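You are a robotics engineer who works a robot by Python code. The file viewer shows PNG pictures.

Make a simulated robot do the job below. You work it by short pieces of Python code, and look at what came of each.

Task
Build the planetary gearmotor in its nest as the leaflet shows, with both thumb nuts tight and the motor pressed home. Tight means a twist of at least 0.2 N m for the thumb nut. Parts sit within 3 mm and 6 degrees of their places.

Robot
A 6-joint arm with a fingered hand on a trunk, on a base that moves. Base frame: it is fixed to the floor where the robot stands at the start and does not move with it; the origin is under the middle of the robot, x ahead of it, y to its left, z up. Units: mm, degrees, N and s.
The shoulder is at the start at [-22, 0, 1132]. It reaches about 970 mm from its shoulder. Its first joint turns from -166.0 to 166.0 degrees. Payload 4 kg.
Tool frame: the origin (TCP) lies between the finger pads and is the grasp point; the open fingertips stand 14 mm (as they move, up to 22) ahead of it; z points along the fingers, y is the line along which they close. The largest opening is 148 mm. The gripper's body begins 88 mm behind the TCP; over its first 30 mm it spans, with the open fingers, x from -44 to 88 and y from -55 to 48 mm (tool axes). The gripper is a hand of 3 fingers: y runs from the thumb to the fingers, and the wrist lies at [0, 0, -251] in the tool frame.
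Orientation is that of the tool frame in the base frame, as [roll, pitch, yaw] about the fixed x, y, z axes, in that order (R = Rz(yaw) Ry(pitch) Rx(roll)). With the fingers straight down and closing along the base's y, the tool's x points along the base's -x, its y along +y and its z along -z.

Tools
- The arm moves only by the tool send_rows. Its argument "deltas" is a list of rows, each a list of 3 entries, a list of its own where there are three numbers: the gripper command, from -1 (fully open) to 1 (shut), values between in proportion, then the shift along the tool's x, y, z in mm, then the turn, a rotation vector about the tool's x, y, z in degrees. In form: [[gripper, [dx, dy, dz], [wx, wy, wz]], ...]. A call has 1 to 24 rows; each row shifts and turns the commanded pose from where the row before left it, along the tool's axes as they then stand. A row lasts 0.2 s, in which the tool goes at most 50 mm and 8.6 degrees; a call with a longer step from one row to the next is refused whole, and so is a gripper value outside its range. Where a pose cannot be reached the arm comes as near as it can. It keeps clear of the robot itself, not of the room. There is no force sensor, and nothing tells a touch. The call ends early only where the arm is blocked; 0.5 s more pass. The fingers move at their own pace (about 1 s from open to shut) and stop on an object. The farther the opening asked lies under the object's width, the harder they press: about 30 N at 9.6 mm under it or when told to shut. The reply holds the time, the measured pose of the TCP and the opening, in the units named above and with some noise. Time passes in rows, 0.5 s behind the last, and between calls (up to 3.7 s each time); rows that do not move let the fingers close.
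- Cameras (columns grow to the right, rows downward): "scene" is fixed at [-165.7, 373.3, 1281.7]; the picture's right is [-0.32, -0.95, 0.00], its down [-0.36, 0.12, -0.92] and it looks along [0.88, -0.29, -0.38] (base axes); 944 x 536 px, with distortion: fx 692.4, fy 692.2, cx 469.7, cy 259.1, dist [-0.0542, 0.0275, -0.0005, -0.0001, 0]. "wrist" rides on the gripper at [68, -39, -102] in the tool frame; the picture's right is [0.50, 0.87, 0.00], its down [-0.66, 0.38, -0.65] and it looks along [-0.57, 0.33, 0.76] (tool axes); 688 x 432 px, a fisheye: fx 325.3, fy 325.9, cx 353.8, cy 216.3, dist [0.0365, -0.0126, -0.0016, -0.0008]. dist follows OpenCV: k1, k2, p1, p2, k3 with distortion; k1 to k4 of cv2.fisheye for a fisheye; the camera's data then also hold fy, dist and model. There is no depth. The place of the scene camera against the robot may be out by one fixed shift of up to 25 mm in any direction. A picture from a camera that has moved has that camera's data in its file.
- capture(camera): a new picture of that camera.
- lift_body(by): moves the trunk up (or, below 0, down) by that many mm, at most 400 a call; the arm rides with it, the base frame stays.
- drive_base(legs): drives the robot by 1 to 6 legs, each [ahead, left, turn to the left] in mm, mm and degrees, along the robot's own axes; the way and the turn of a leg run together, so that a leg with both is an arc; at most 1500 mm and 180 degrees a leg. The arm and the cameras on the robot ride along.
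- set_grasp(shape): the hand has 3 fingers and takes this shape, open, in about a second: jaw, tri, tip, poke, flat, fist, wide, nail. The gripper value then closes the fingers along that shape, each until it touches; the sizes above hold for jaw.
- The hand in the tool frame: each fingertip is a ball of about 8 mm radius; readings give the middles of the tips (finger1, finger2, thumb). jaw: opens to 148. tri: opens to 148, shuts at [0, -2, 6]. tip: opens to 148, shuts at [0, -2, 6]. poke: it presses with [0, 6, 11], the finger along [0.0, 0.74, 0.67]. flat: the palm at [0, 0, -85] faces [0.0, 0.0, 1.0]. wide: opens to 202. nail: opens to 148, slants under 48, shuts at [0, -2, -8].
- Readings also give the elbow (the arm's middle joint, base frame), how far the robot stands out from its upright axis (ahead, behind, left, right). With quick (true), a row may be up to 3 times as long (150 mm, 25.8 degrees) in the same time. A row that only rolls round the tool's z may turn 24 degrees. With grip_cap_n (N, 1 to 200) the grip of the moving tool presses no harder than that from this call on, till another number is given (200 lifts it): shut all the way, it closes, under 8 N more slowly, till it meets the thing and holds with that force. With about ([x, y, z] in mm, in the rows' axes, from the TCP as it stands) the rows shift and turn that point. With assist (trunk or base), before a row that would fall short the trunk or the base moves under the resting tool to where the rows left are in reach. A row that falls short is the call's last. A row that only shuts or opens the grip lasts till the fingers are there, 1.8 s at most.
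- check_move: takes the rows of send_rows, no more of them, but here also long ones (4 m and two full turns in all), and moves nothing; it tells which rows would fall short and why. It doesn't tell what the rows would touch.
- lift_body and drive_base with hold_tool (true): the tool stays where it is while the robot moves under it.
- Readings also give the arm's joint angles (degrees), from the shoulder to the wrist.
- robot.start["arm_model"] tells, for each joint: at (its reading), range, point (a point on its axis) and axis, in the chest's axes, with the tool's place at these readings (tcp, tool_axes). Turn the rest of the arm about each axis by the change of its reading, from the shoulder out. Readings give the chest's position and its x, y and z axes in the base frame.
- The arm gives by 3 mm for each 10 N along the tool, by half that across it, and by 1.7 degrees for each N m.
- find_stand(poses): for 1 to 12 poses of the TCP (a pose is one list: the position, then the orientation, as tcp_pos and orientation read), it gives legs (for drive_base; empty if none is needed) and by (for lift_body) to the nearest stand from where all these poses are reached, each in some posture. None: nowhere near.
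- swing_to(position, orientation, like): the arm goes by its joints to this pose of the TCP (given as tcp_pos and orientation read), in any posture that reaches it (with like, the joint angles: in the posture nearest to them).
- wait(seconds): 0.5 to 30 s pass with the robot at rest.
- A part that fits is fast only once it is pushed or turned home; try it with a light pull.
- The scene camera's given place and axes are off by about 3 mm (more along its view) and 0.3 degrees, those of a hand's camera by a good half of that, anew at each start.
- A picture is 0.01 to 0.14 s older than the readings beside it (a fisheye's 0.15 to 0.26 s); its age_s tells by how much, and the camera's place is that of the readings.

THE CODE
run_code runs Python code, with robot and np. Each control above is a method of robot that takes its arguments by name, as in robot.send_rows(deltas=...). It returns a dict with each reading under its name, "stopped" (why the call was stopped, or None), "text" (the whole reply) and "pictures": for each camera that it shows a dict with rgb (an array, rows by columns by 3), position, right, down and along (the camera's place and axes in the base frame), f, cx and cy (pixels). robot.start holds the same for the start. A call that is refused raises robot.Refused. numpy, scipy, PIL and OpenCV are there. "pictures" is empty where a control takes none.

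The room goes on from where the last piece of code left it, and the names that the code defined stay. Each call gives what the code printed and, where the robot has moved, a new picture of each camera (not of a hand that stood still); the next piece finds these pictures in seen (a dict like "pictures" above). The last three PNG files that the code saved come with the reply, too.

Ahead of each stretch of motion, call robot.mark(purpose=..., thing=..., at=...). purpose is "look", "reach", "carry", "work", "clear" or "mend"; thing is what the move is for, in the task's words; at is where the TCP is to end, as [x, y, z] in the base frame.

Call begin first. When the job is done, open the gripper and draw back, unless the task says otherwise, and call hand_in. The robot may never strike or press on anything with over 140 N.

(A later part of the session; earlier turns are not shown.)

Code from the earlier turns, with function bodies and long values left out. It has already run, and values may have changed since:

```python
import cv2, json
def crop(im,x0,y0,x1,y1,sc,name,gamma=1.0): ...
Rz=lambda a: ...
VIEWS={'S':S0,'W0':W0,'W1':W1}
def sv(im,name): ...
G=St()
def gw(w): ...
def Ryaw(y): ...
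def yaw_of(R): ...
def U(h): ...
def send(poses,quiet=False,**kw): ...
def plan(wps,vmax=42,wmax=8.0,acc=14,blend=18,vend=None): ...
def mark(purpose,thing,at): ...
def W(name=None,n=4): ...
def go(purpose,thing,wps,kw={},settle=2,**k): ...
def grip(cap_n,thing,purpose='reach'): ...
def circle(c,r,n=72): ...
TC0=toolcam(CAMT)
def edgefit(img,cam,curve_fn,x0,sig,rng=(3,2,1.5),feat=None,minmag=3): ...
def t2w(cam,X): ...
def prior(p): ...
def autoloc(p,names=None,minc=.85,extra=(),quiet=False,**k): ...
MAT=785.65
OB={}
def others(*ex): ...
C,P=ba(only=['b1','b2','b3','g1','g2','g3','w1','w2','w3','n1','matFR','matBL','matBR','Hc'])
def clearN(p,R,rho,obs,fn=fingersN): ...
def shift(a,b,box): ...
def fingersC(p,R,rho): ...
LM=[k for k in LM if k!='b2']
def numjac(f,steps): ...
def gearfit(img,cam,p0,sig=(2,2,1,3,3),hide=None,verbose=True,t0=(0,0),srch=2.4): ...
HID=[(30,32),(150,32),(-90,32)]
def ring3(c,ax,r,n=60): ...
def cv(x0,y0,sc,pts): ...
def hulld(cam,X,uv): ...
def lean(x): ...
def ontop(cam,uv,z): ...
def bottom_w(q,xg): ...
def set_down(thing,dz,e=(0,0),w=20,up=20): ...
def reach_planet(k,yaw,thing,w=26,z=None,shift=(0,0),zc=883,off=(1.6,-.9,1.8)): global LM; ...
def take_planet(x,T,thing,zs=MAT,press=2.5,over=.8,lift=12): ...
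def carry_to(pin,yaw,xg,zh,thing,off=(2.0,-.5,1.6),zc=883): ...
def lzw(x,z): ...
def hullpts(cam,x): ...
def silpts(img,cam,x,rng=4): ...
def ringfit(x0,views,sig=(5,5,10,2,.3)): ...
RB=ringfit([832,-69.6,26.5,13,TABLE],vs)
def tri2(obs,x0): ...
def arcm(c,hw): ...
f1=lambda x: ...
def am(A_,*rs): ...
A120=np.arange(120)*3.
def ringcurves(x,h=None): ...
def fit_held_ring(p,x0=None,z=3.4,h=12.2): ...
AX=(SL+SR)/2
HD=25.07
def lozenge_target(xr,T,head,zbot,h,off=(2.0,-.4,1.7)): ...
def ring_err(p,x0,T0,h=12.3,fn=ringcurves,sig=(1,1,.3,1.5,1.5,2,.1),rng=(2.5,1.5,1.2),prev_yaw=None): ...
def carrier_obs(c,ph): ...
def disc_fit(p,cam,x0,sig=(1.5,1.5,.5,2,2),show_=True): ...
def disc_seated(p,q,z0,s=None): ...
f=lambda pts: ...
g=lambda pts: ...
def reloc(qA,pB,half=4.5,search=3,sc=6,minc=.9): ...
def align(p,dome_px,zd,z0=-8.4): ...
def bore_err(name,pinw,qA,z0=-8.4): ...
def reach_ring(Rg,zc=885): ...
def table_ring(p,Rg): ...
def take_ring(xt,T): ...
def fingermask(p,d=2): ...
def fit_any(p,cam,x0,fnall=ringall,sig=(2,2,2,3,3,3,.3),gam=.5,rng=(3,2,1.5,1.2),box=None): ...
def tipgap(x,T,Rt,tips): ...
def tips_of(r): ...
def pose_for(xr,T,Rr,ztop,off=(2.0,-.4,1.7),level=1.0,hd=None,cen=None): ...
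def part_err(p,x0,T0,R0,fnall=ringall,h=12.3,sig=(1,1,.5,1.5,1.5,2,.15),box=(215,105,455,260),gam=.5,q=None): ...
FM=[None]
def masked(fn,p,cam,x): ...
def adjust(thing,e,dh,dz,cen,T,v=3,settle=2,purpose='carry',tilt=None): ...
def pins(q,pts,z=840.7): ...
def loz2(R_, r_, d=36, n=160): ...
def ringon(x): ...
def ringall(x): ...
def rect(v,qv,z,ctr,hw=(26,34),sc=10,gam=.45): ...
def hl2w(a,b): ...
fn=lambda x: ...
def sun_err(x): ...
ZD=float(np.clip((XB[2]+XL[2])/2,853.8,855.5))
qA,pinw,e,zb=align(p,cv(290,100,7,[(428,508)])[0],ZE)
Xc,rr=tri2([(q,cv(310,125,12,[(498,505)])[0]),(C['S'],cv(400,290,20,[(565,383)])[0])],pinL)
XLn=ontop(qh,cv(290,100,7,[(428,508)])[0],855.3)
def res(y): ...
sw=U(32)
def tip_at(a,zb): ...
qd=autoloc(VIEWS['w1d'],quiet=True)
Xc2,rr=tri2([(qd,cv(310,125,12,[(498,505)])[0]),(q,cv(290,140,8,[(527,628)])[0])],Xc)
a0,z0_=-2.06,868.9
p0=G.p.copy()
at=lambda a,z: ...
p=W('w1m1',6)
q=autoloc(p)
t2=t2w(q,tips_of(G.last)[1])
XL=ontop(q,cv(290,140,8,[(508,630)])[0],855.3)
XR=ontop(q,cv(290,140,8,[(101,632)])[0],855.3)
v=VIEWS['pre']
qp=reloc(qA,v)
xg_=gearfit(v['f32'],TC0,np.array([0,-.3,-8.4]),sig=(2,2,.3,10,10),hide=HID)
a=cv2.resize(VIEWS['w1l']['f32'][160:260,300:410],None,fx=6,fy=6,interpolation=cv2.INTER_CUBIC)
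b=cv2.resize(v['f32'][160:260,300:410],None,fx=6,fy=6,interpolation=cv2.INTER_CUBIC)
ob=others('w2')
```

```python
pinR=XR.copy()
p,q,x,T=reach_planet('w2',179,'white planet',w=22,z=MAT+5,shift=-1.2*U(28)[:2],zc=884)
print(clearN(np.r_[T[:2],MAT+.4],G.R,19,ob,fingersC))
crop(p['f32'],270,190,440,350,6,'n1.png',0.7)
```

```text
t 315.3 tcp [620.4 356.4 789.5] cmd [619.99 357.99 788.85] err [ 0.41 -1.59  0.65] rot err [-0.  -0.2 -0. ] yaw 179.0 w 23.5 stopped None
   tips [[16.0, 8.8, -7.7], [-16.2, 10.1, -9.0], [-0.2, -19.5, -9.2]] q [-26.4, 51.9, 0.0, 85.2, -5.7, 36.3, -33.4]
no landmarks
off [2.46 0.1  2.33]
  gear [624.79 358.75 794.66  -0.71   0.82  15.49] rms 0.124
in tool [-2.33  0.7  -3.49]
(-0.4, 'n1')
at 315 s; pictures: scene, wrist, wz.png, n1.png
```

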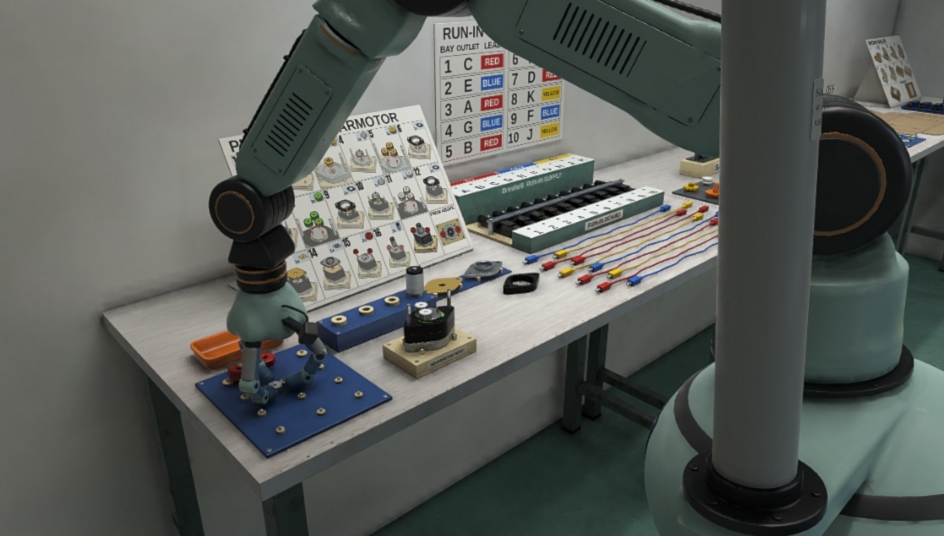

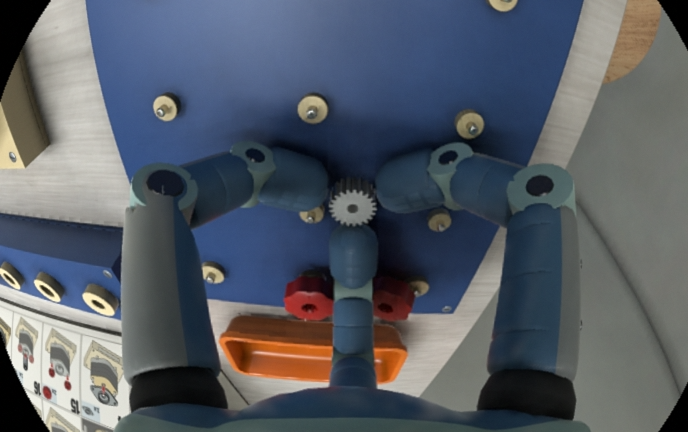

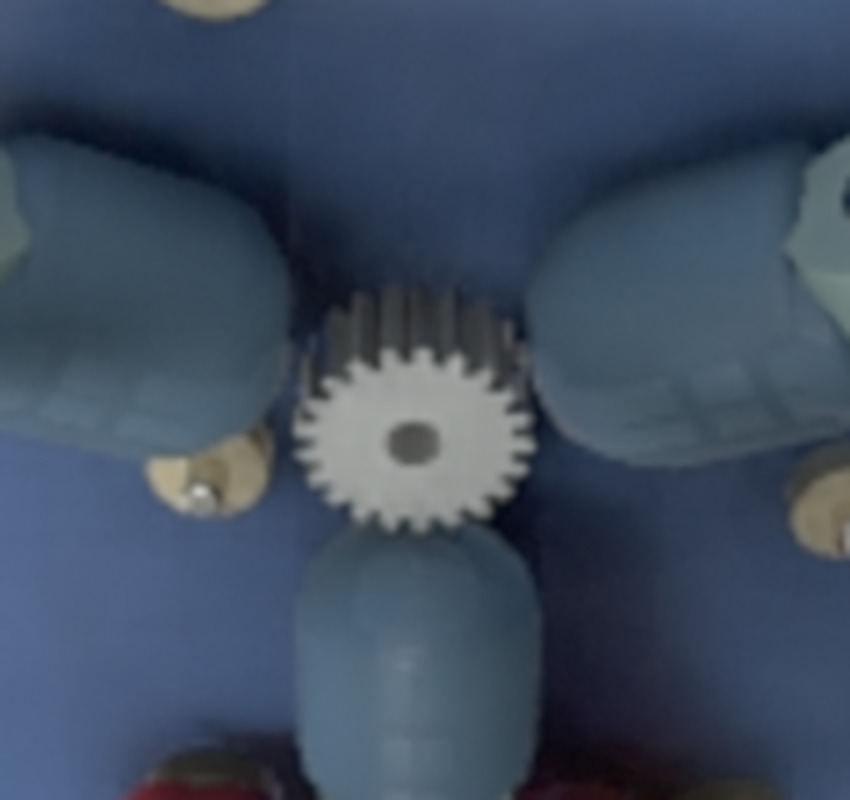

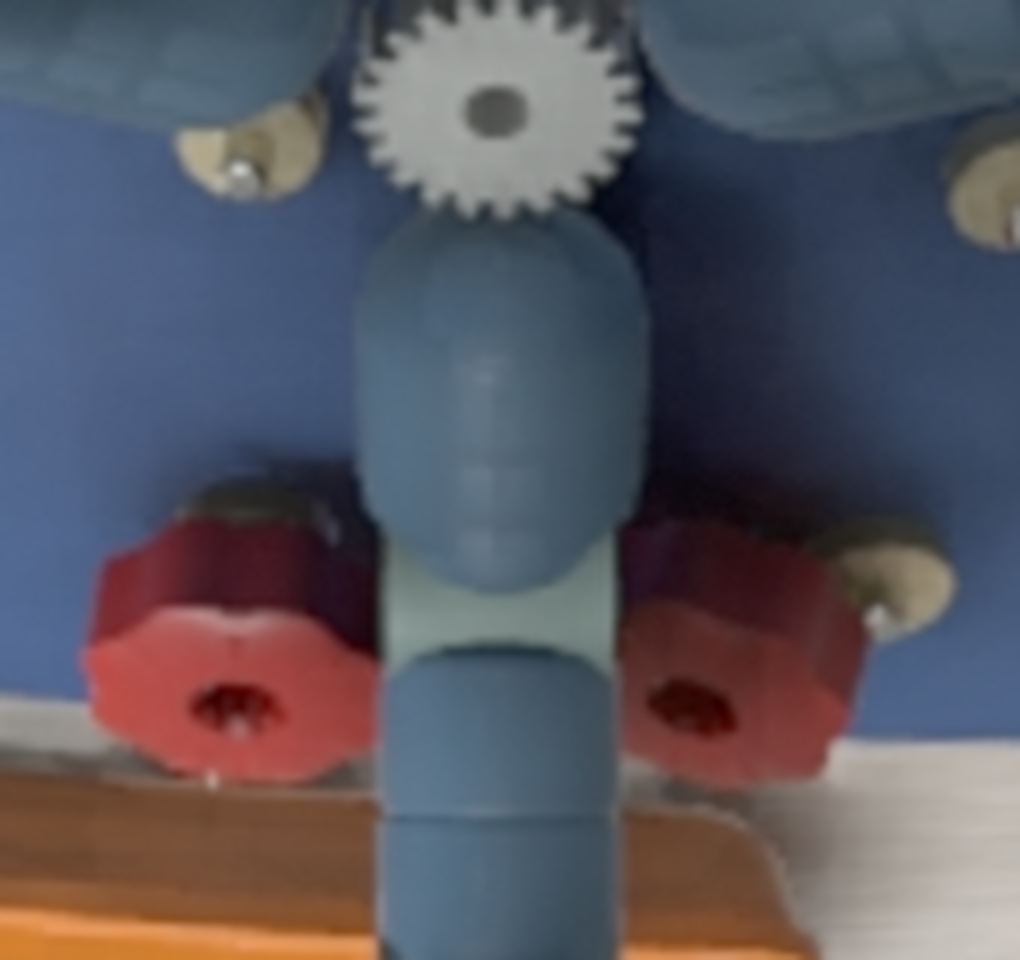

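```python
q=autoloc(p,names=['w2']); T=t2w(q,[0,0,0]); print(T-G.p,P['w2']-T)
x=np.r_[P['w2'],0,0,0]; x[:2]-=1.0*U(28)[:2]
p,xg=take_planet(x,T,'white planet',over=1.3,lift=16)
```

```text
loc shift [-1.13 -0.54 -1.06] [0.08 0.01 0.  ] {'w2': 0.05}
[ 1.2  -0.49  1.16] [1.46 0.15 4.68]
t 316.3 tcp [619.7 355.7 784.9] cmd [620.58 358.28 783.59] err [-0.88 -2.58  1.31] rot err [ 0.1 -0.2  0. ] yaw 179.0 w 23.4 stopped None
   tips [[15.5, 8.9, -9.3], [-16.2, 10.1, -9.0], [0.0, -19.3, -8.4]] q [-26.4, 52.5, 0.0, 85.0, -5.7, 36.0, -33.4]
t 317.0 tcp [619.8 355.6 786.2] cmd [620.58 358.28 783.59] err [-0.78 -2.68  2.61] rot err [ 0.09 -0.3   0.  ] yaw 179.0 w 12.6 stopped None
   tips [[13.2, 7.3, -7.9], [-13.1, 8.1, -8.1], [-0.2, -14.7, -7.3]] q [-26.4, 52.4, 0.0, 85.0, -5.7, 36.0, -33.4]
t 317.6 tcp [619.6 356.3 784.7] cmd [620.58 358.28 781.09] err [-0.98 -1.98  3.61] rot err [ 0.09 -0.3   0.  ] yaw 179.0 w 15.3 stopped None
   tips [[12.4, 6.6, -8.8], [-11.3, 7.2, -8.7], [0.3, -14.5, -9.3]] q [-26.4, 52.6, 0.0, 84.8, -5.7, 36.0, -33.5]
t 318.4 tcp [620.  356.6 797.9] cmd [620.58 358.28 797.09] err [-0.58 -1.68  0.81] rot err [ 0.09 -0.3   0.  ] yaw 179.0 w 15.1 stopped None
   tips [[12.4, 6.6, -8.8], [-11.3, 7.2, -8.7], [0.3, -14.5, -9.3]] q [-26.4, 51.0, 0.0, 85.5, -5.6, 37.0, -33.6]
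  gear [-0.72 -0.28 -8.5   1.95 -0.14  9.83] rms 0.15
at 318 s; pictures: scene, wrist, wz.png
```

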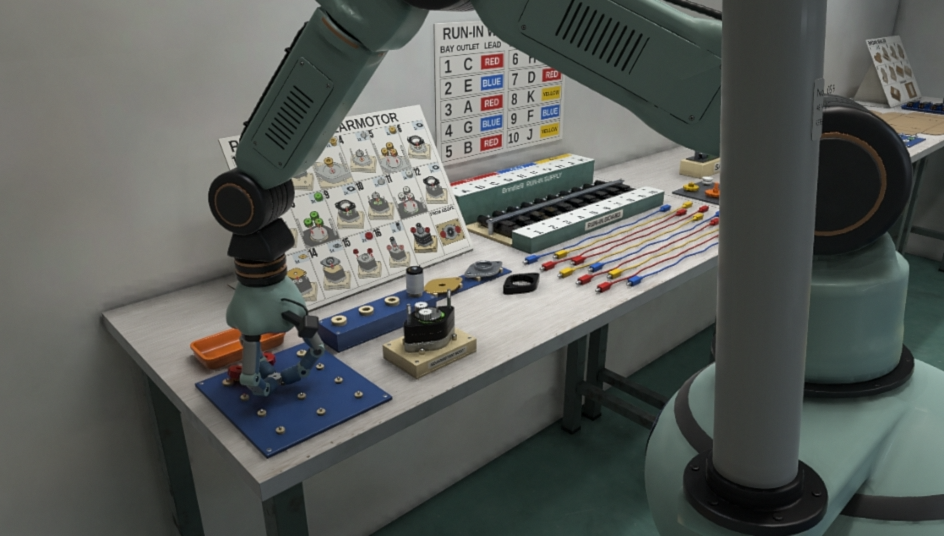

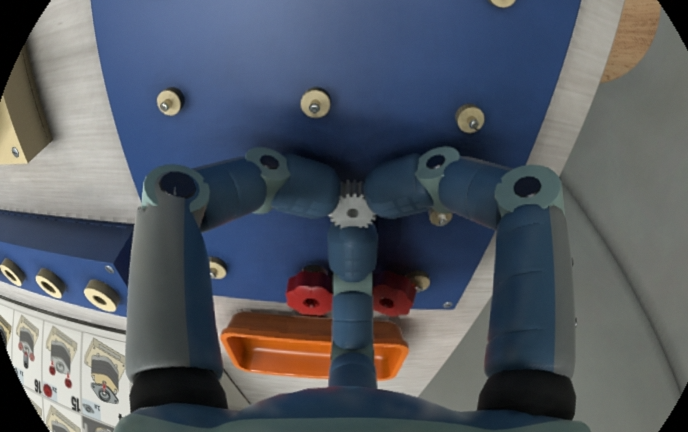

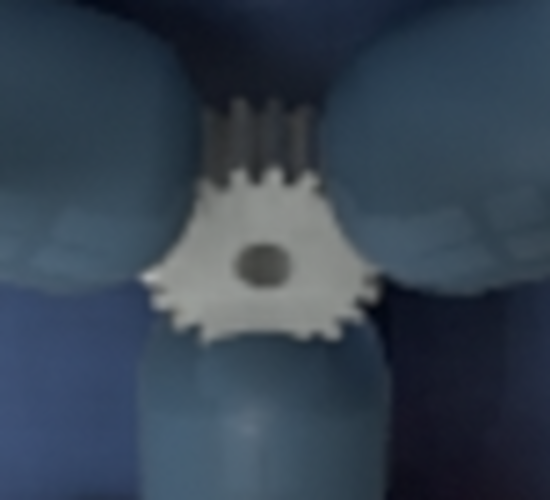

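```python
OB.pop('w2')
r=carry_to(pinR,176,xg,ZD+18.0,'white planet',zc=885,off=(1.8,-.7,1.3))
p=W('w2h',5); print(G.last['width'],G.p)
crop(p['f32'],290,100,440,260,7,'wz.png',0.8)
```

```text
t 322.4 tcp [653.9 129.  872.3] cmd [654.72 130.47 871.99] err [-0.82 -1.47  0.31] rot err [-0.11 -0.09  0.3 ] yaw 176.0 w 14.9 stopped None
   tips [[13.0, 5.6, -8.6], [-11.3, 7.2, -8.7], [0.0, -15.1, -9.6]] q [-4.8, 29.5, 0.0, 114.9, -1.4, 28.4, -55.4]
14.9 [654.72 130.47 871.99]
at 322 s; pictures: scene, wrist, wz.png
```

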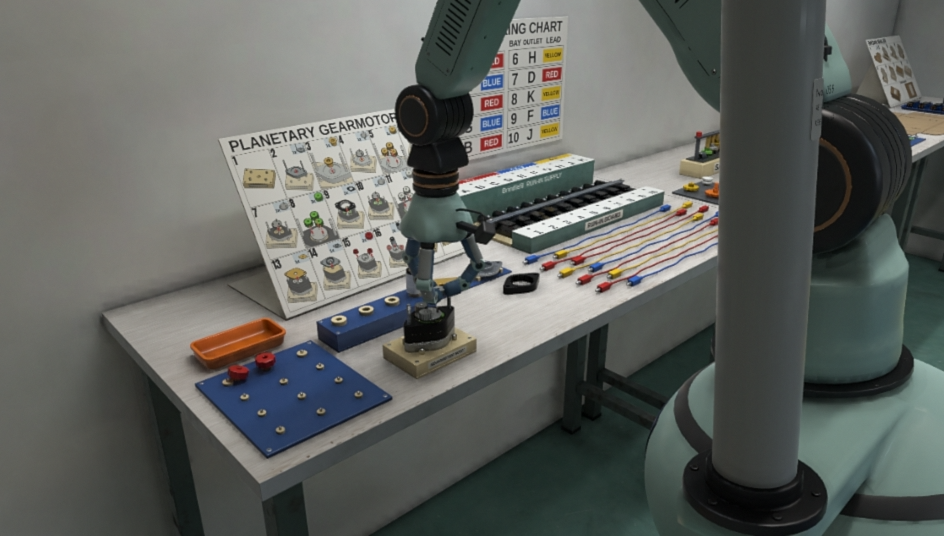

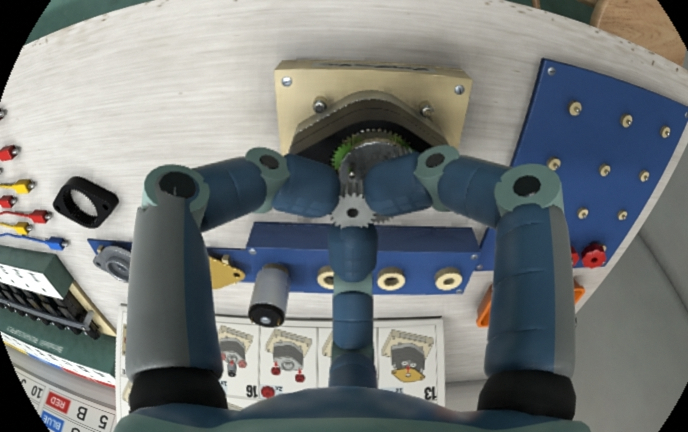

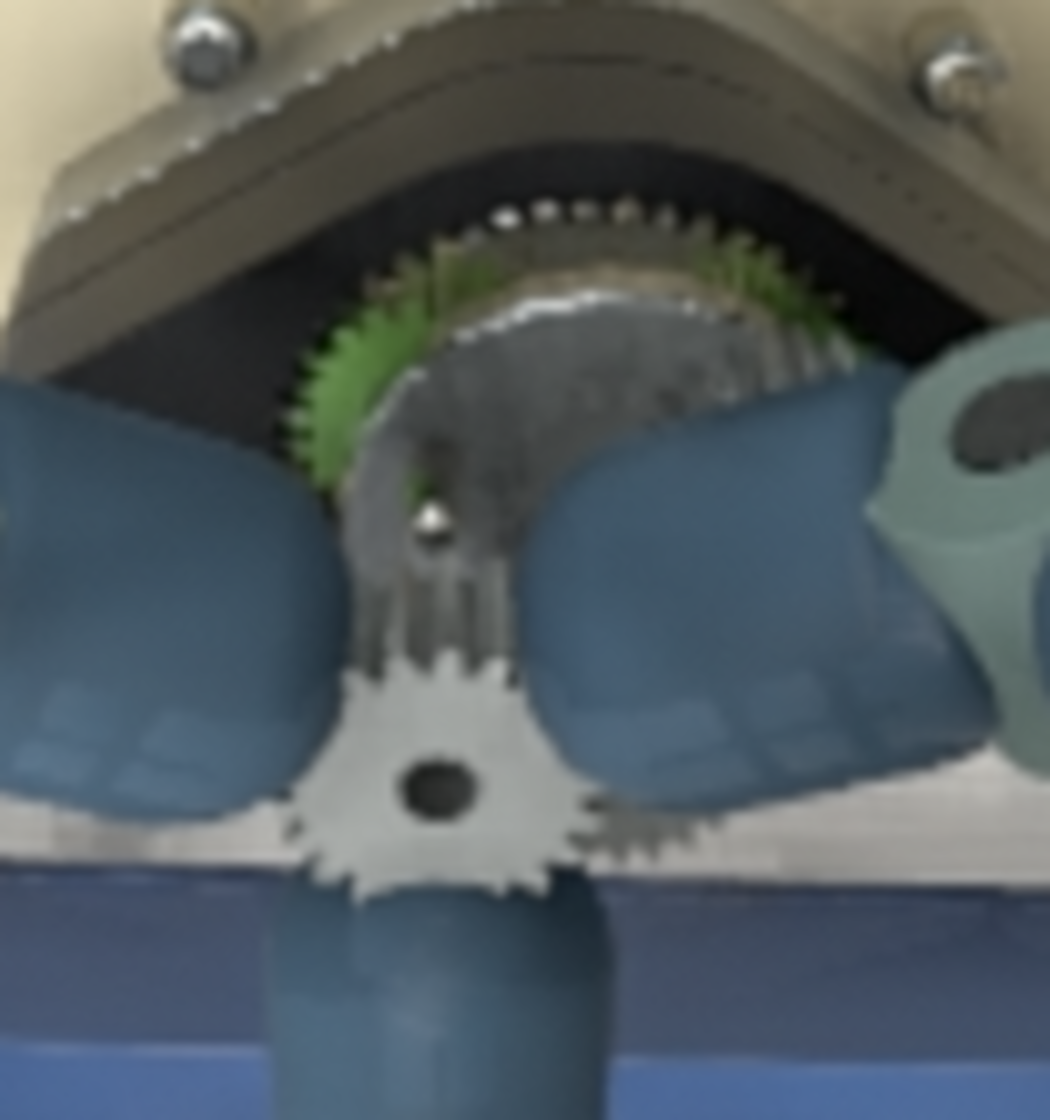

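```python
LM=[n for n in LM if n not in('w1','w2','w3')]
ZE=854.4
qA,pinw,e,zb=align(p,cv(290,100,7,[(432,522)])[0],ZE)
if np.linalg.norm(e)<3:
    go('carry','white planet',[dict(p=G.p+np.r_[e,856.2-zb],v=6)],settle=2,acc=5)
    p,q,xg,e,zb=bore_err('w2l',pinw,qA)
```

```text
pin [658.06 129.32 854.4 ] r 12.39 az 268.4 off [ 1.46 -0.86  1.74] ['nsFR', 'nsFL', 'bsFL', 'bsFR', 'gL', 'matFR']
  gear [-0.55 -0.37 -8.48  1.11 -2.31  8.04] rms 0.203
e [1.19 0.2 ] bottom 873.020946994543
t 323.7 tcp [654.8 128.1 855.7] cmd [655.91 130.67 855.17] err [-1.11 -2.57  0.53] rot err [-0.11 -0.09  0.3 ] yaw 176.0 w 14.8 stopped None
   tips [[11.9, 7.0, -8.0], [-12.7, 5.8, -9.2], [0.0, -15.1, -9.6]] q [-4.7, 31.8, 0.0, 114.6, -1.5, 26.4, -55.4]
  reloc [-0.21  0.55 -0.76] [ 0.13 -0.04 -0.04] [0.  0.1 0.4 0.1 0.3 0.  0.  0.2 0.2 0.2 0.3]
  gear [-0.58 -0.39 -8.46  0.8  -0.64  8.76] rms 0.157
off [ 1.1  -0.49  0.81] bottom z 855.24 pin-bore [ 0.46 -0.38]
at 324 s; pictures: scene, wrist, wz.png
```

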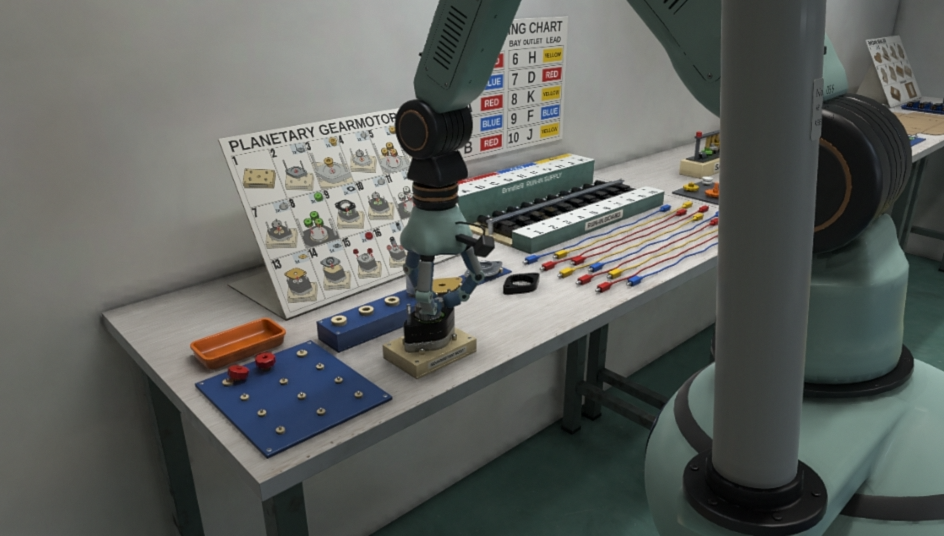

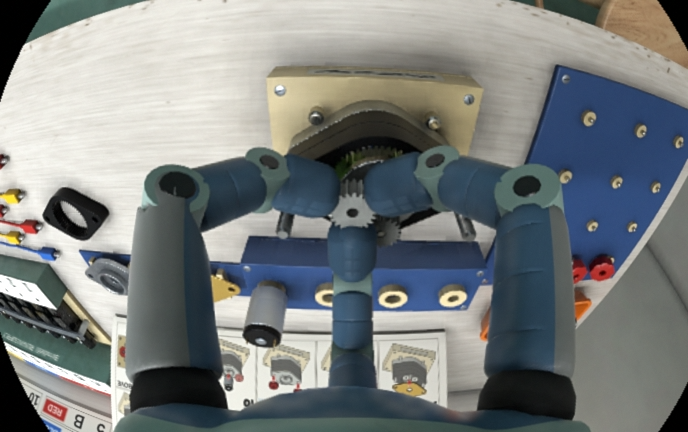

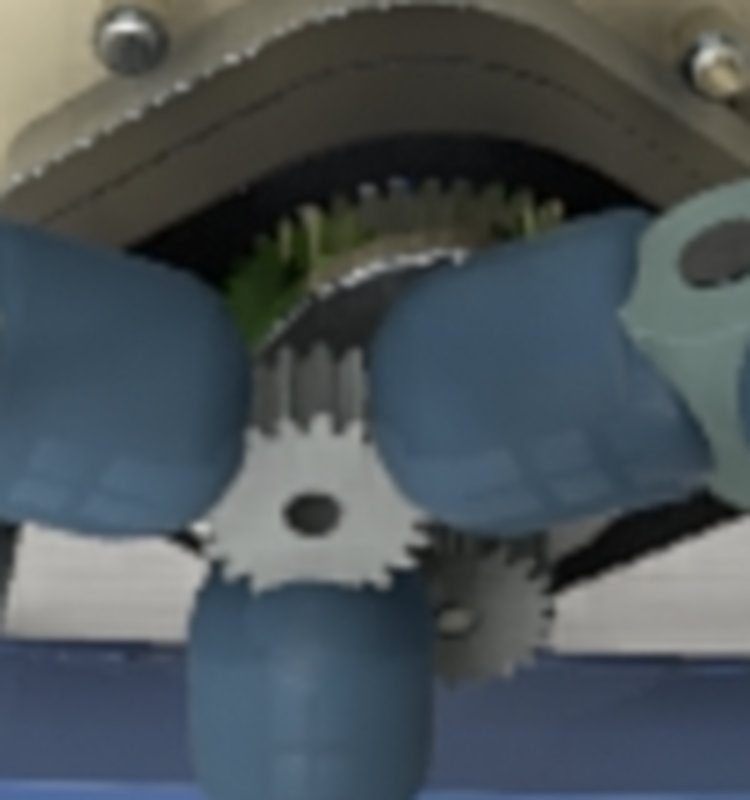

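```python
p0=G.p.copy(); pp=p0+np.r_[e*.8,-3.8]; mark('carry','white planet',pp)
send([(p0+np.r_[e*.8,-.8],G.R,1.0),(p0+np.r_[e*.8,-2.3],G.R,1.0),(pp,G.R,1.0),(pp,G.R,1.0),(pp,G.R,1.0)])
p,q,xg,e,zb=bore_err('w2m',pinw,qA)
```

```text
t 324.8 tcp [656.8 128.7 852.7] cmd [656.28 130.37 851.37] err [ 0.52 -1.67  1.33] rot err [-0.11 -0.09  0.3 ] yaw 176.0 w 15.9 stopped None
   tips [[12.1, 5.9, -9.8], [-13.3, 6.9, -10.0], [0.0, -15.1, -9.6]] q [-4.6, 32.3, 0.0, 114.4, -1.5, 26.1, -55.5]
  reloc [0.39 0.6  0.17] [ 0.15 -0.06 -0.04] [0.1 0.1 0.4 0.  0.3 0.  0.1 0.3 0.1 0.1 0.3]
  gear [-1.06 -0.32 -8.58 -2.55 -1.25 10.4 ] rms 0.136
off [ 1.68 -0.5   1.71] bottom z 852.47 pin-bore [-1.04 -0.38]
at 325 s; pictures: scene, wrist, wz.png
```

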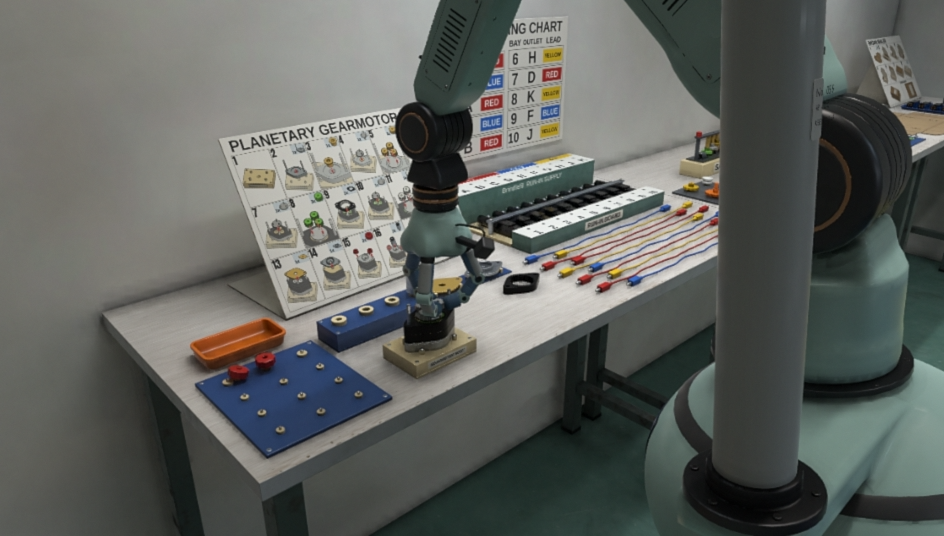

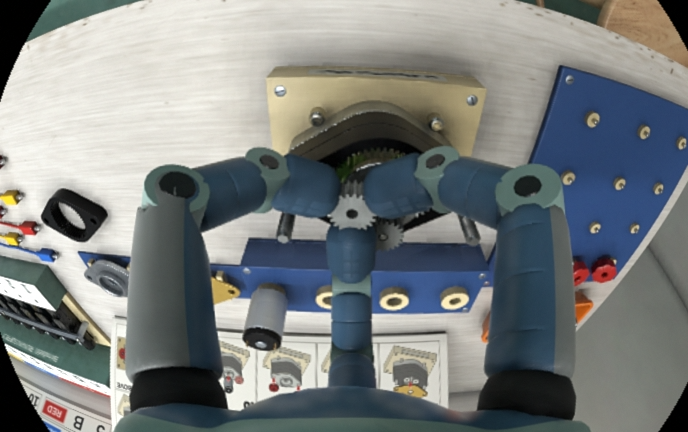

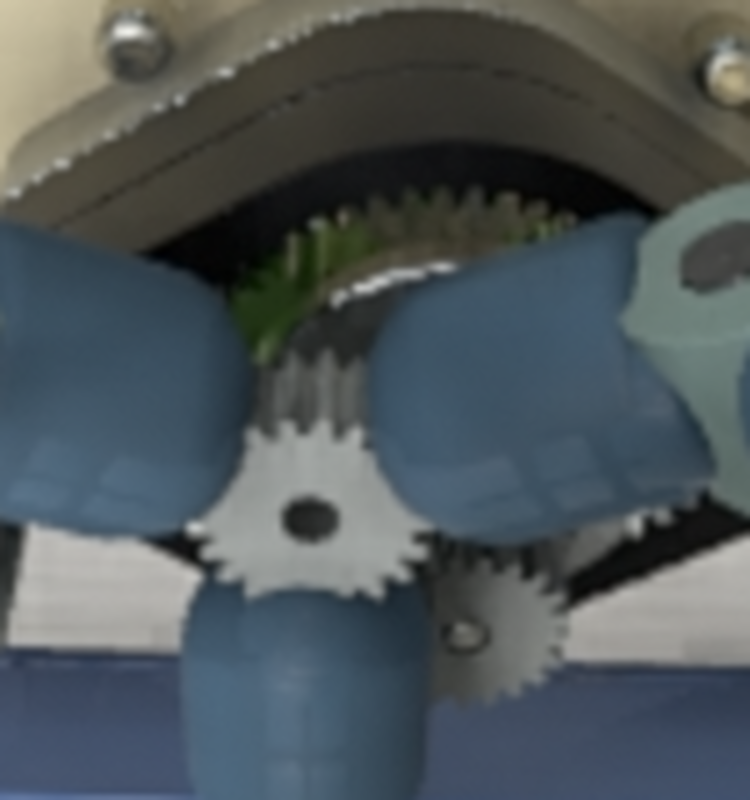

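```python
ql=reloc(qA,VIEWS['w2l'])
B0=ontop(ql,cv(290,110,5,[(456,621)])[0],855.3); B1=ontop(q,cv(290,110,5,[(465,635)])[0],855.3); print(B0,B1,B1-B0)
def front_edge(v,qv):
    fn=lambda x:[(circle(np.r_[x[:2],845.7],18.35,120),am(A120,(195,255)))]
    return edgefit(v['f32'],qv,fn,[658.5,142],np.array([1,1]),rng=(3,2,1.2))
print(front_edge(VIEWS['w2l'],ql),front_edge(p,q))
print(t2w(q,xg[:3]),bottom_w(q,xg))
```

```text
reloc [-0.21  0.55 -0.76] [ 0.13 -0.04 -0.04] [0.  0.1 0.4 0.1 0.3 0.  0.  0.2 0.2 0.2 0.3]
[669.87 149.82 855.3 ] [669.57 149.49 855.3 ] [-0.3  -0.33  0.  ]
(array([658.08, 143.02]), 0.24, 15) (array([658.04, 143.08]), 0.39, 19)
[658.98 129.51 861.66] [659.22 129.88 852.47]
at 325 s; pictures: none, as the robot has not moved
```

```python
pp=G.p+hl2w(-.5,-1.3)+[0,0,-.5]; mark('carry','white planet',pp)
send([((G.p+pp)/2,G.R,1.0),(pp,G.R,1.0),(pp,G.R,1.0)],quiet=True)
mark('clear','white planet',pp)
send([(pp,G.R,gw(17.5))]*2,grip_cap_n=200)
p=W('w2n',5); q=reloc(qA,p); print(t2w(q,[0,0,0])-G.p,front_edge(p,q))
crop(p['f32'],290,110,440,270,6,'wz.png',0.8)
```

```text
t 326.2 tcp [656.  127.7 851.9] cmd [656.38 128.98 850.87] err [-0.38 -1.28  1.03] rot err [-0.11 -0.09  0.3 ] yaw 176.0 w 17.3 stopped None
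   tips [[14.3, 7.6, -8.8], [-13.8, 7.0, -8.9], [0.5, -16.2, -8.9]] q [-4.5, 32.4, 0.0, 114.6, -1.5, 25.9, -55.6]
  reloc [-0.16  1.01 -0.4 ] [ 0.11 -0.06 -0.05] [0.1 0.1 0.6 0.2 0.1 0.1 0.2 0.2 0.1 0.1 0.3]
[ 1.18 -0.05  1.19] (array([658.91, 142.36]), 0.27, 15)
at 326 s; pictures: scene, wrist, wz.png
```

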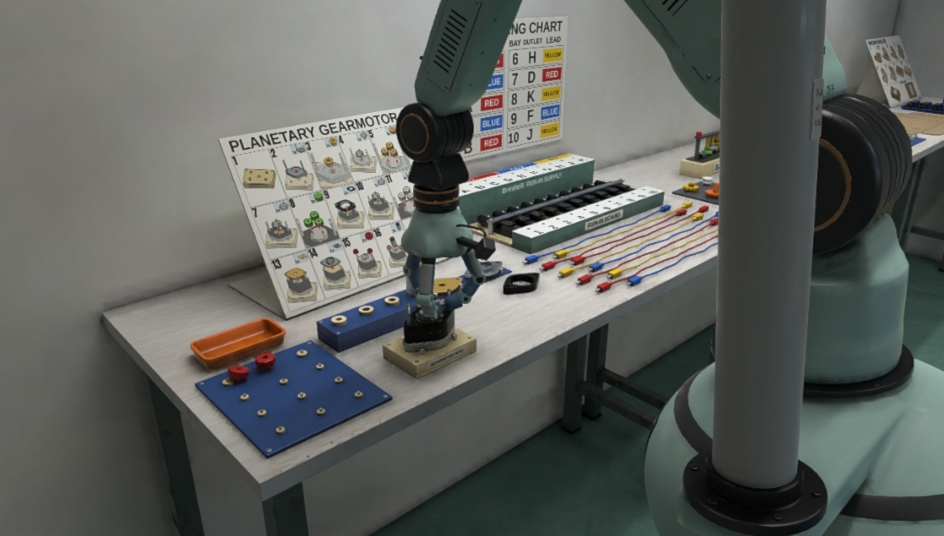

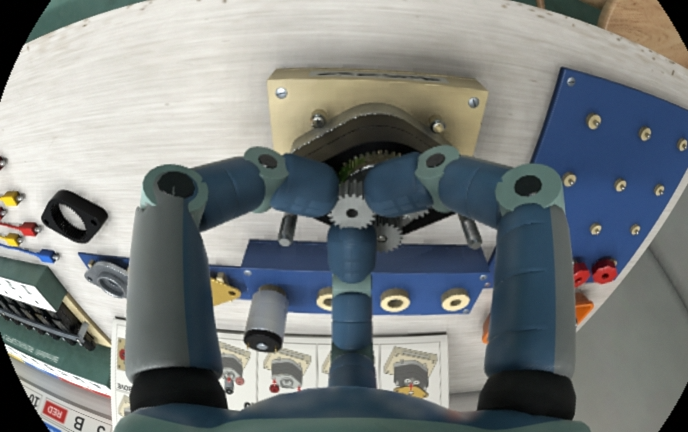

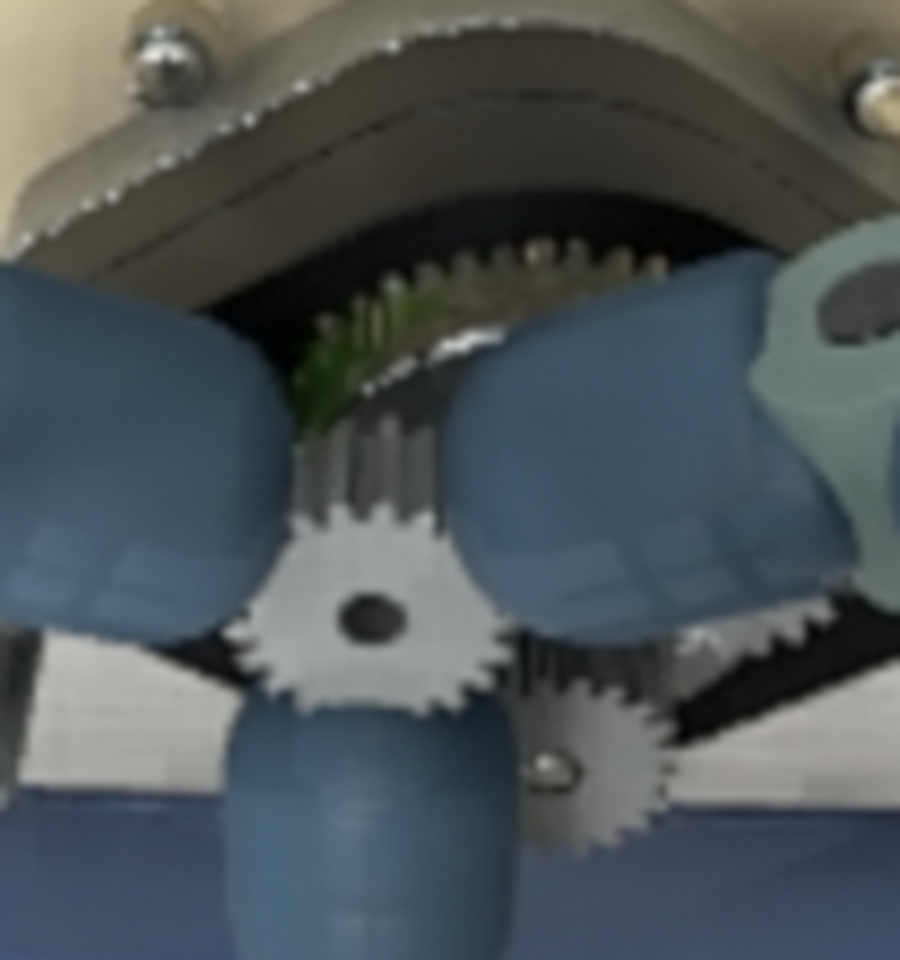

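```python
mark('clear','white planet',G.p)
send([(G.p,G.R,gw(20.8))]*2,grip_cap_n=200)
p=W('w2o',5); q=reloc(qA,p); print(t2w(q,[0,0,0])-G.p,front_edge(p,q))
crop(p['f32'],290,110,440,270,6,'wz.png',0.8)
```

```text
t 326.8 tcp [656.1 127.7 851.9] cmd [656.38 128.98 850.87] err [-0.28 -1.28  1.03] rot err [-0.11 -0.09  0.3 ] yaw 176.0 w 20.1 stopped None
   tips [[14.5, 8.0, -9.5], [-15.1, 7.3, -8.7], [-0.1, -17.8, -8.7]] q [-4.5, 32.4, 0.0, 114.6, -1.5, 25.9, -55.6]
  reloc [-0.2   0.95 -0.36] [ 0.11 -0.06 -0.05] [0.1 0.1 0.7 0.2 0.1 0.1 0.2 0.2 0.1 0.  0.3]
[ 1.15 -0.12  1.22] (array([658.45, 143.13]), 0.35, 13)
at 327 s; pictures: scene, wrist, wz.png
```

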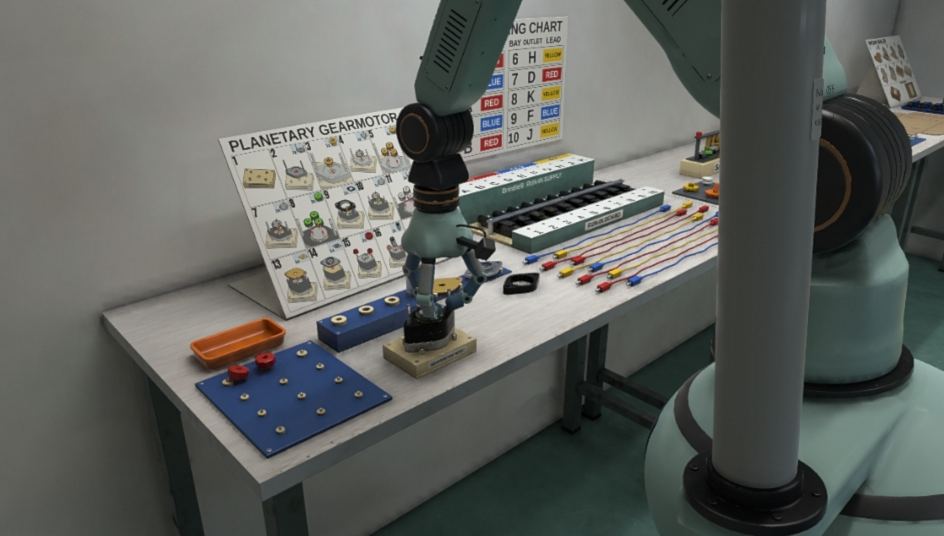

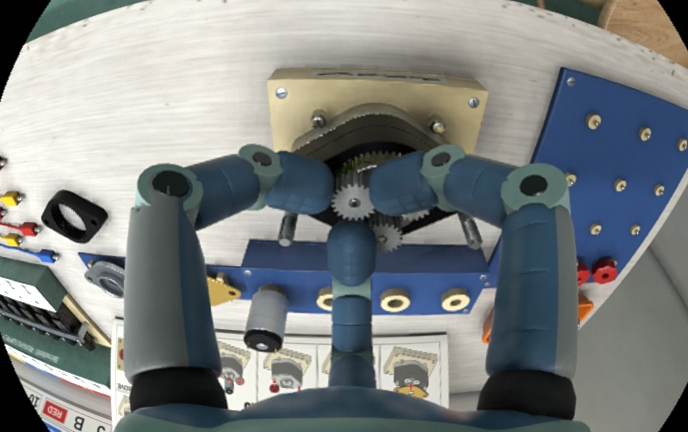

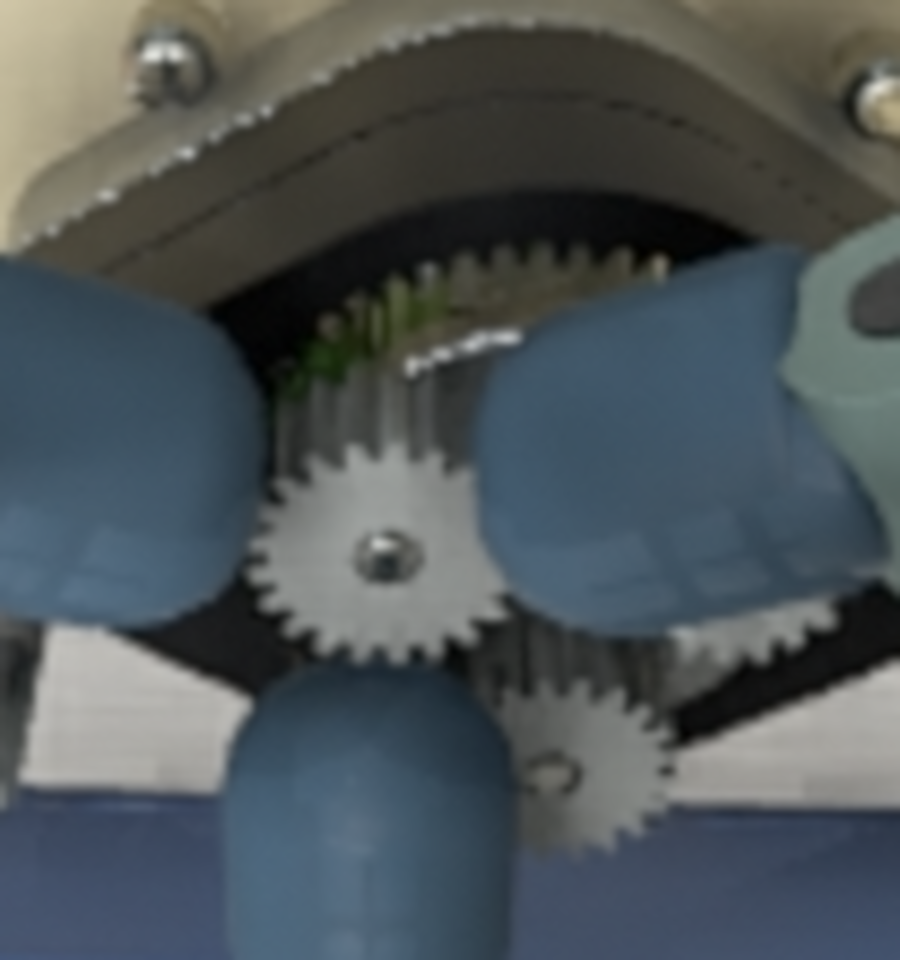

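```python
def centre_RB(qv,uR,uB,z=855.2):
    XR=ontop(qv,uR,z); XB=ontop(qv,uB,z); d=XB-XR; L=np.linalg.norm(d); n=np.array([-d[1],d[0],0])/L
    c=(XR+XB)/2+n*6.57; print('R',XR.round(2),'B',XB.round(2),'L',L.round(2),'centre-AX (head,left)',(Rz(-HD)@np.r_[c[:2]-AX[:2],0])[:2].round(2)); return c
for qq in (q,autoloc(p)): c=centre_RB(qq,*cv(290,110,6,[(387,556),(550,772)]))
v=VIEWS['g1d']; print('green stage before the stop'); centre_RB(autoloc(v,quiet=True),*cv(280,110,6,[(437,321),(577,526)]),z=842.2)
v=VIEWS['r2j']; print('green stage in its ring'); centre_RB(autoloc(v,quiet=True),*cv(255,75,7,[(452,466),(629,675)]),z=842.2)
v=VIEWS['r2f']; print('green stage before it entered'); centre_RB(autoloc(v,quiet=True),*cv(215,105,6,[(535,465),(694,664)]),z=842.2)
```

```text
loc shift [-0.75 -0.45 -0.79] [-0.06  0.03  0.04] {'nsFR': 0.18, 'nsFL': 0.1, 'bsFL': 0.37, 'bsFR': 0.02, 'gL': 0.05, 'matFR': 0.18}
R [657.17 128.88 855.2 ] B [669.52 147.98 855.2 ] L 22.75 centre-AX (head,left) [0.13 1.2 ]
R [657.2  128.69 855.2 ] B [669.59 147.82 855.2 ] L 22.79 centre-AX (head,left) [0.1  1.04]
green stage before the stop
R [656.54 129.37 842.2 ] B [669.1  148.48 842.2 ] L 22.87 centre-AX (head,left) [-0.1  1.9]
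green stage in its ring
R [657.93 128.45 842.2 ] B [670.36 147.65 842.2 ] L 22.88 centre-AX (head,left) [0.69 0.53]
green stage before it entered
R [658.05 128.68 842.2 ] B [669.88 147.37 842.2 ] L 22.12 centre-AX (head,left) [0.46 0.54]
at 327 s; pictures: none, as the robot has not moved
```

```python
C3c=c.copy()
mark('clear','white planet',G.p+[0,0,14]); p0=G.p.copy()
def reach_ring(Rg,zc=885):
    hd=Rg[2]; c=np.r_[Rg[:2]-2.3*U(hd)[:2]-[2.4,.8],838]; d=G.p[:2]-c[:2]; L=np.linalg.norm(d); d/=L
    ps=plan([dict(p=G.p+[0,0,5],v=6,b=1),dict(p=np.r_[G.p[:2],zc],w=26,v=22,b=10),dict(p=np.r_[G.p[:2]-d*75,zc],yaw=(yaw_of(G.R)+hd+150)/2,w=50,v=40,b=25),dict(p=c,yaw=hd+150,w=100,v=42)])
    send(ps[:3],quiet=True); mark('reach','ring',c); send(ps[3:]+[ps[-1]])
    r=robot.set_grasp(shape='jaw'); G.g=-1; G.last=r
    return W('ring_h',6)
# last ring, refined from the picture taken over its neighbour
v=VIEWS['rC_h']; cam=prior(v)
x_,T_,R_,h_=fit_any(v,cam,np.r_[RB[:2]+[-1,1.3],793.7,0,0,RB[2],12.3],ringall,sig=(3,3,.3,.5,.5,3,.2),rng=(4,2.5,1.5,1.2)); print(x_)
p=reach_ring(RB)
xt,T=table_ring(p,RB)
```

```text
rel [ 97.71  -4.4  -44.94] tilt [0.24 0.66] head 24.78 h 11.76 0.53 275
[831.2  -69.19 793.44  -0.7    0.1   24.78  11.76]
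t 329.9 tcp [828.1 -71.9 839.4] cmd [827.01 -71.11 838.  ] err [ 1.09 -0.79  1.4 ] rot err [-0.09  0.11  0.06] yaw 176.6 w 99.4 stopped None
   tips [[50.1, 29.3, 5.9], [-50.3, 29.2, 5.8], [0.6, -57.6, 6.5]] q [22.6, 45.4, 0.0, 88.5, 4.3, 39.7, -87.7]
ring [830.91 -70.22 793.69  -0.34   1.38  26.13  11.93] rel [  2.01   1.   -46.17] T-cmd [ 1.89 -0.11  1.86] 0.44 312
at 331 s; pictures: scene, wrist, wz.png
```

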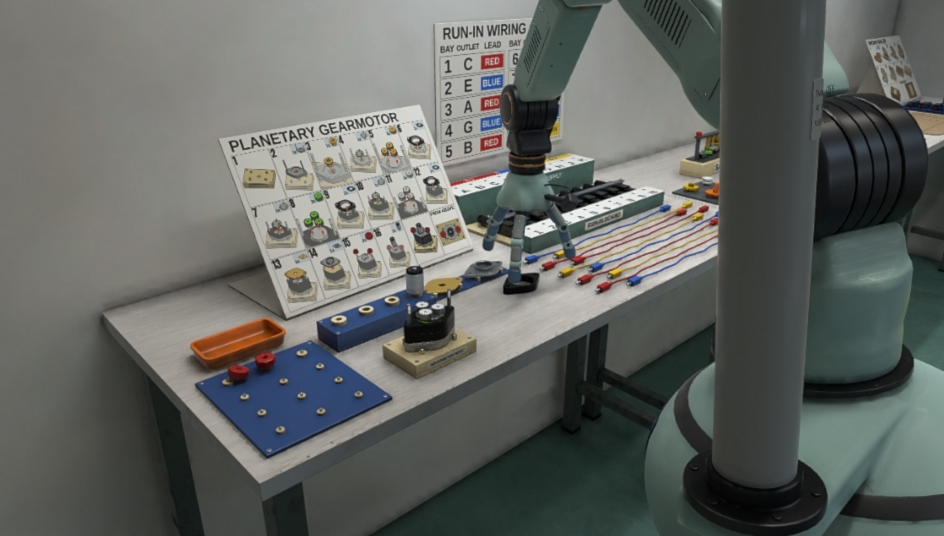

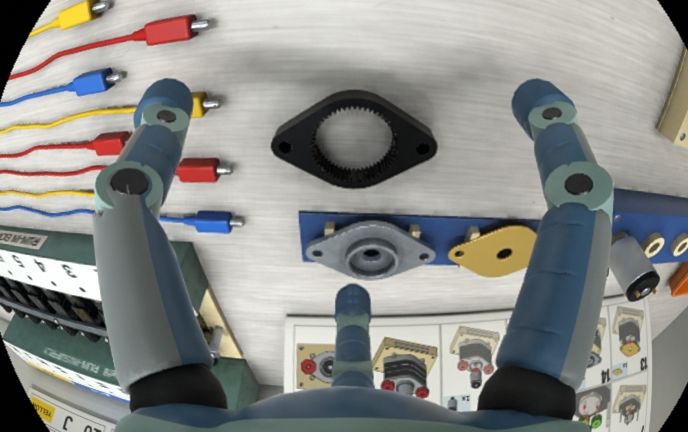

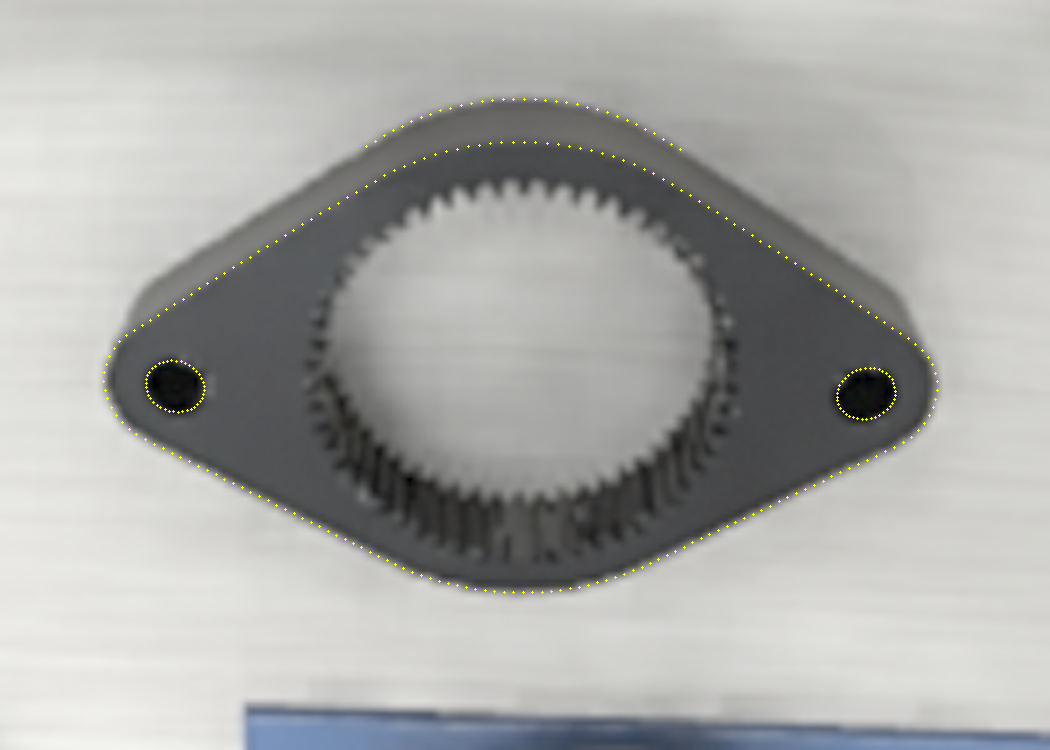

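```python
VIEWS['rB_h']=p
crop(p['f32'],290,200,560,290,5,'n1.png',0.8)
im=np.rot90(p['f32'][300:420,270:540],2); crop(np.ascontiguousarray(im),0,0,270,120,6,'n2.png',0.9)
hd=xt[5]; c=G.p+np.r_[xt[:2]-2.3*U(hd)[:2]-T[:2],xt[2]+4.3-T[2]]
go('reach','ring',[dict(p=c+[0,0,24],yaw=hd+150,w=62,v=6,b=5),dict(p=c,v=9)],settle=2,acc=8)
grip(12,'ring')
go('carry','ring',[dict(p=G.p+[0,0,22],v=10)],settle=2,acc=6)
p=W('ring_g',5); cam=prior(p); T=t2w(cam,[0,0,0]); FM[0]=None
xr,Tr0,Rr,head=fit_any(p,cam,np.r_[T+U(hd)*3-[0,0,3.8],0,0,hd,12.3],ringall,rng=(4,2.5,1.5,1.2),box=(215,105,485,270))
```

```text
t 333.0 tcp [827.7 -71.5 796.2] cmd [826.96 -71.12 796.13] err [ 0.74 -0.38  0.07] rot err [-0.09  0.11 -0.03] yaw 176.1 w 60.9 stopped None
   tips [[33.0, 20.2, 5.9], [-33.9, 21.0, 6.2], [0.2, -38.9, 7.1]] q [22.4, 50.2, 0.0, 87.2, 4.6, 36.1, -87.4]
t 334.1 tcp [827.7 -71.4 796.2] cmd [826.96 -71.12 796.13] err [ 0.74 -0.28  0.07] rot err [-0.09  0.11 -0.03] yaw 176.1 w 53.0 stopped None
   tips [[30.1, 16.0, 4.7], [-29.8, 18.0, 5.9], [-0.3, -31.8, 5.1]] q [22.4, 50.2, 0.0, 87.2, 4.6, 36.1, -87.4]
t 335.4 tcp [828.9 -71.7 817.9] cmd [826.96 -71.12 818.13] err [ 1.94 -0.58 -0.23] rot err [-0.09  0.11 -0.03] yaw 176.1 w 52.7 stopped None
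   tips [[29.4, 17.0, 5.1], [-31.4, 17.8, 6.2], [-0.3, -31.8, 5.1]] q [22.5, 47.7, 0.0, 87.9, 4.4, 37.9, -87.2]
  rel [ 2.91  2.49 -2.92] tilt [1.77 0.62] head 24.2 h 12.26 0.52 227
at 335 s; pictures: scene, wrist, n1.png, n2.png, wz.png
```

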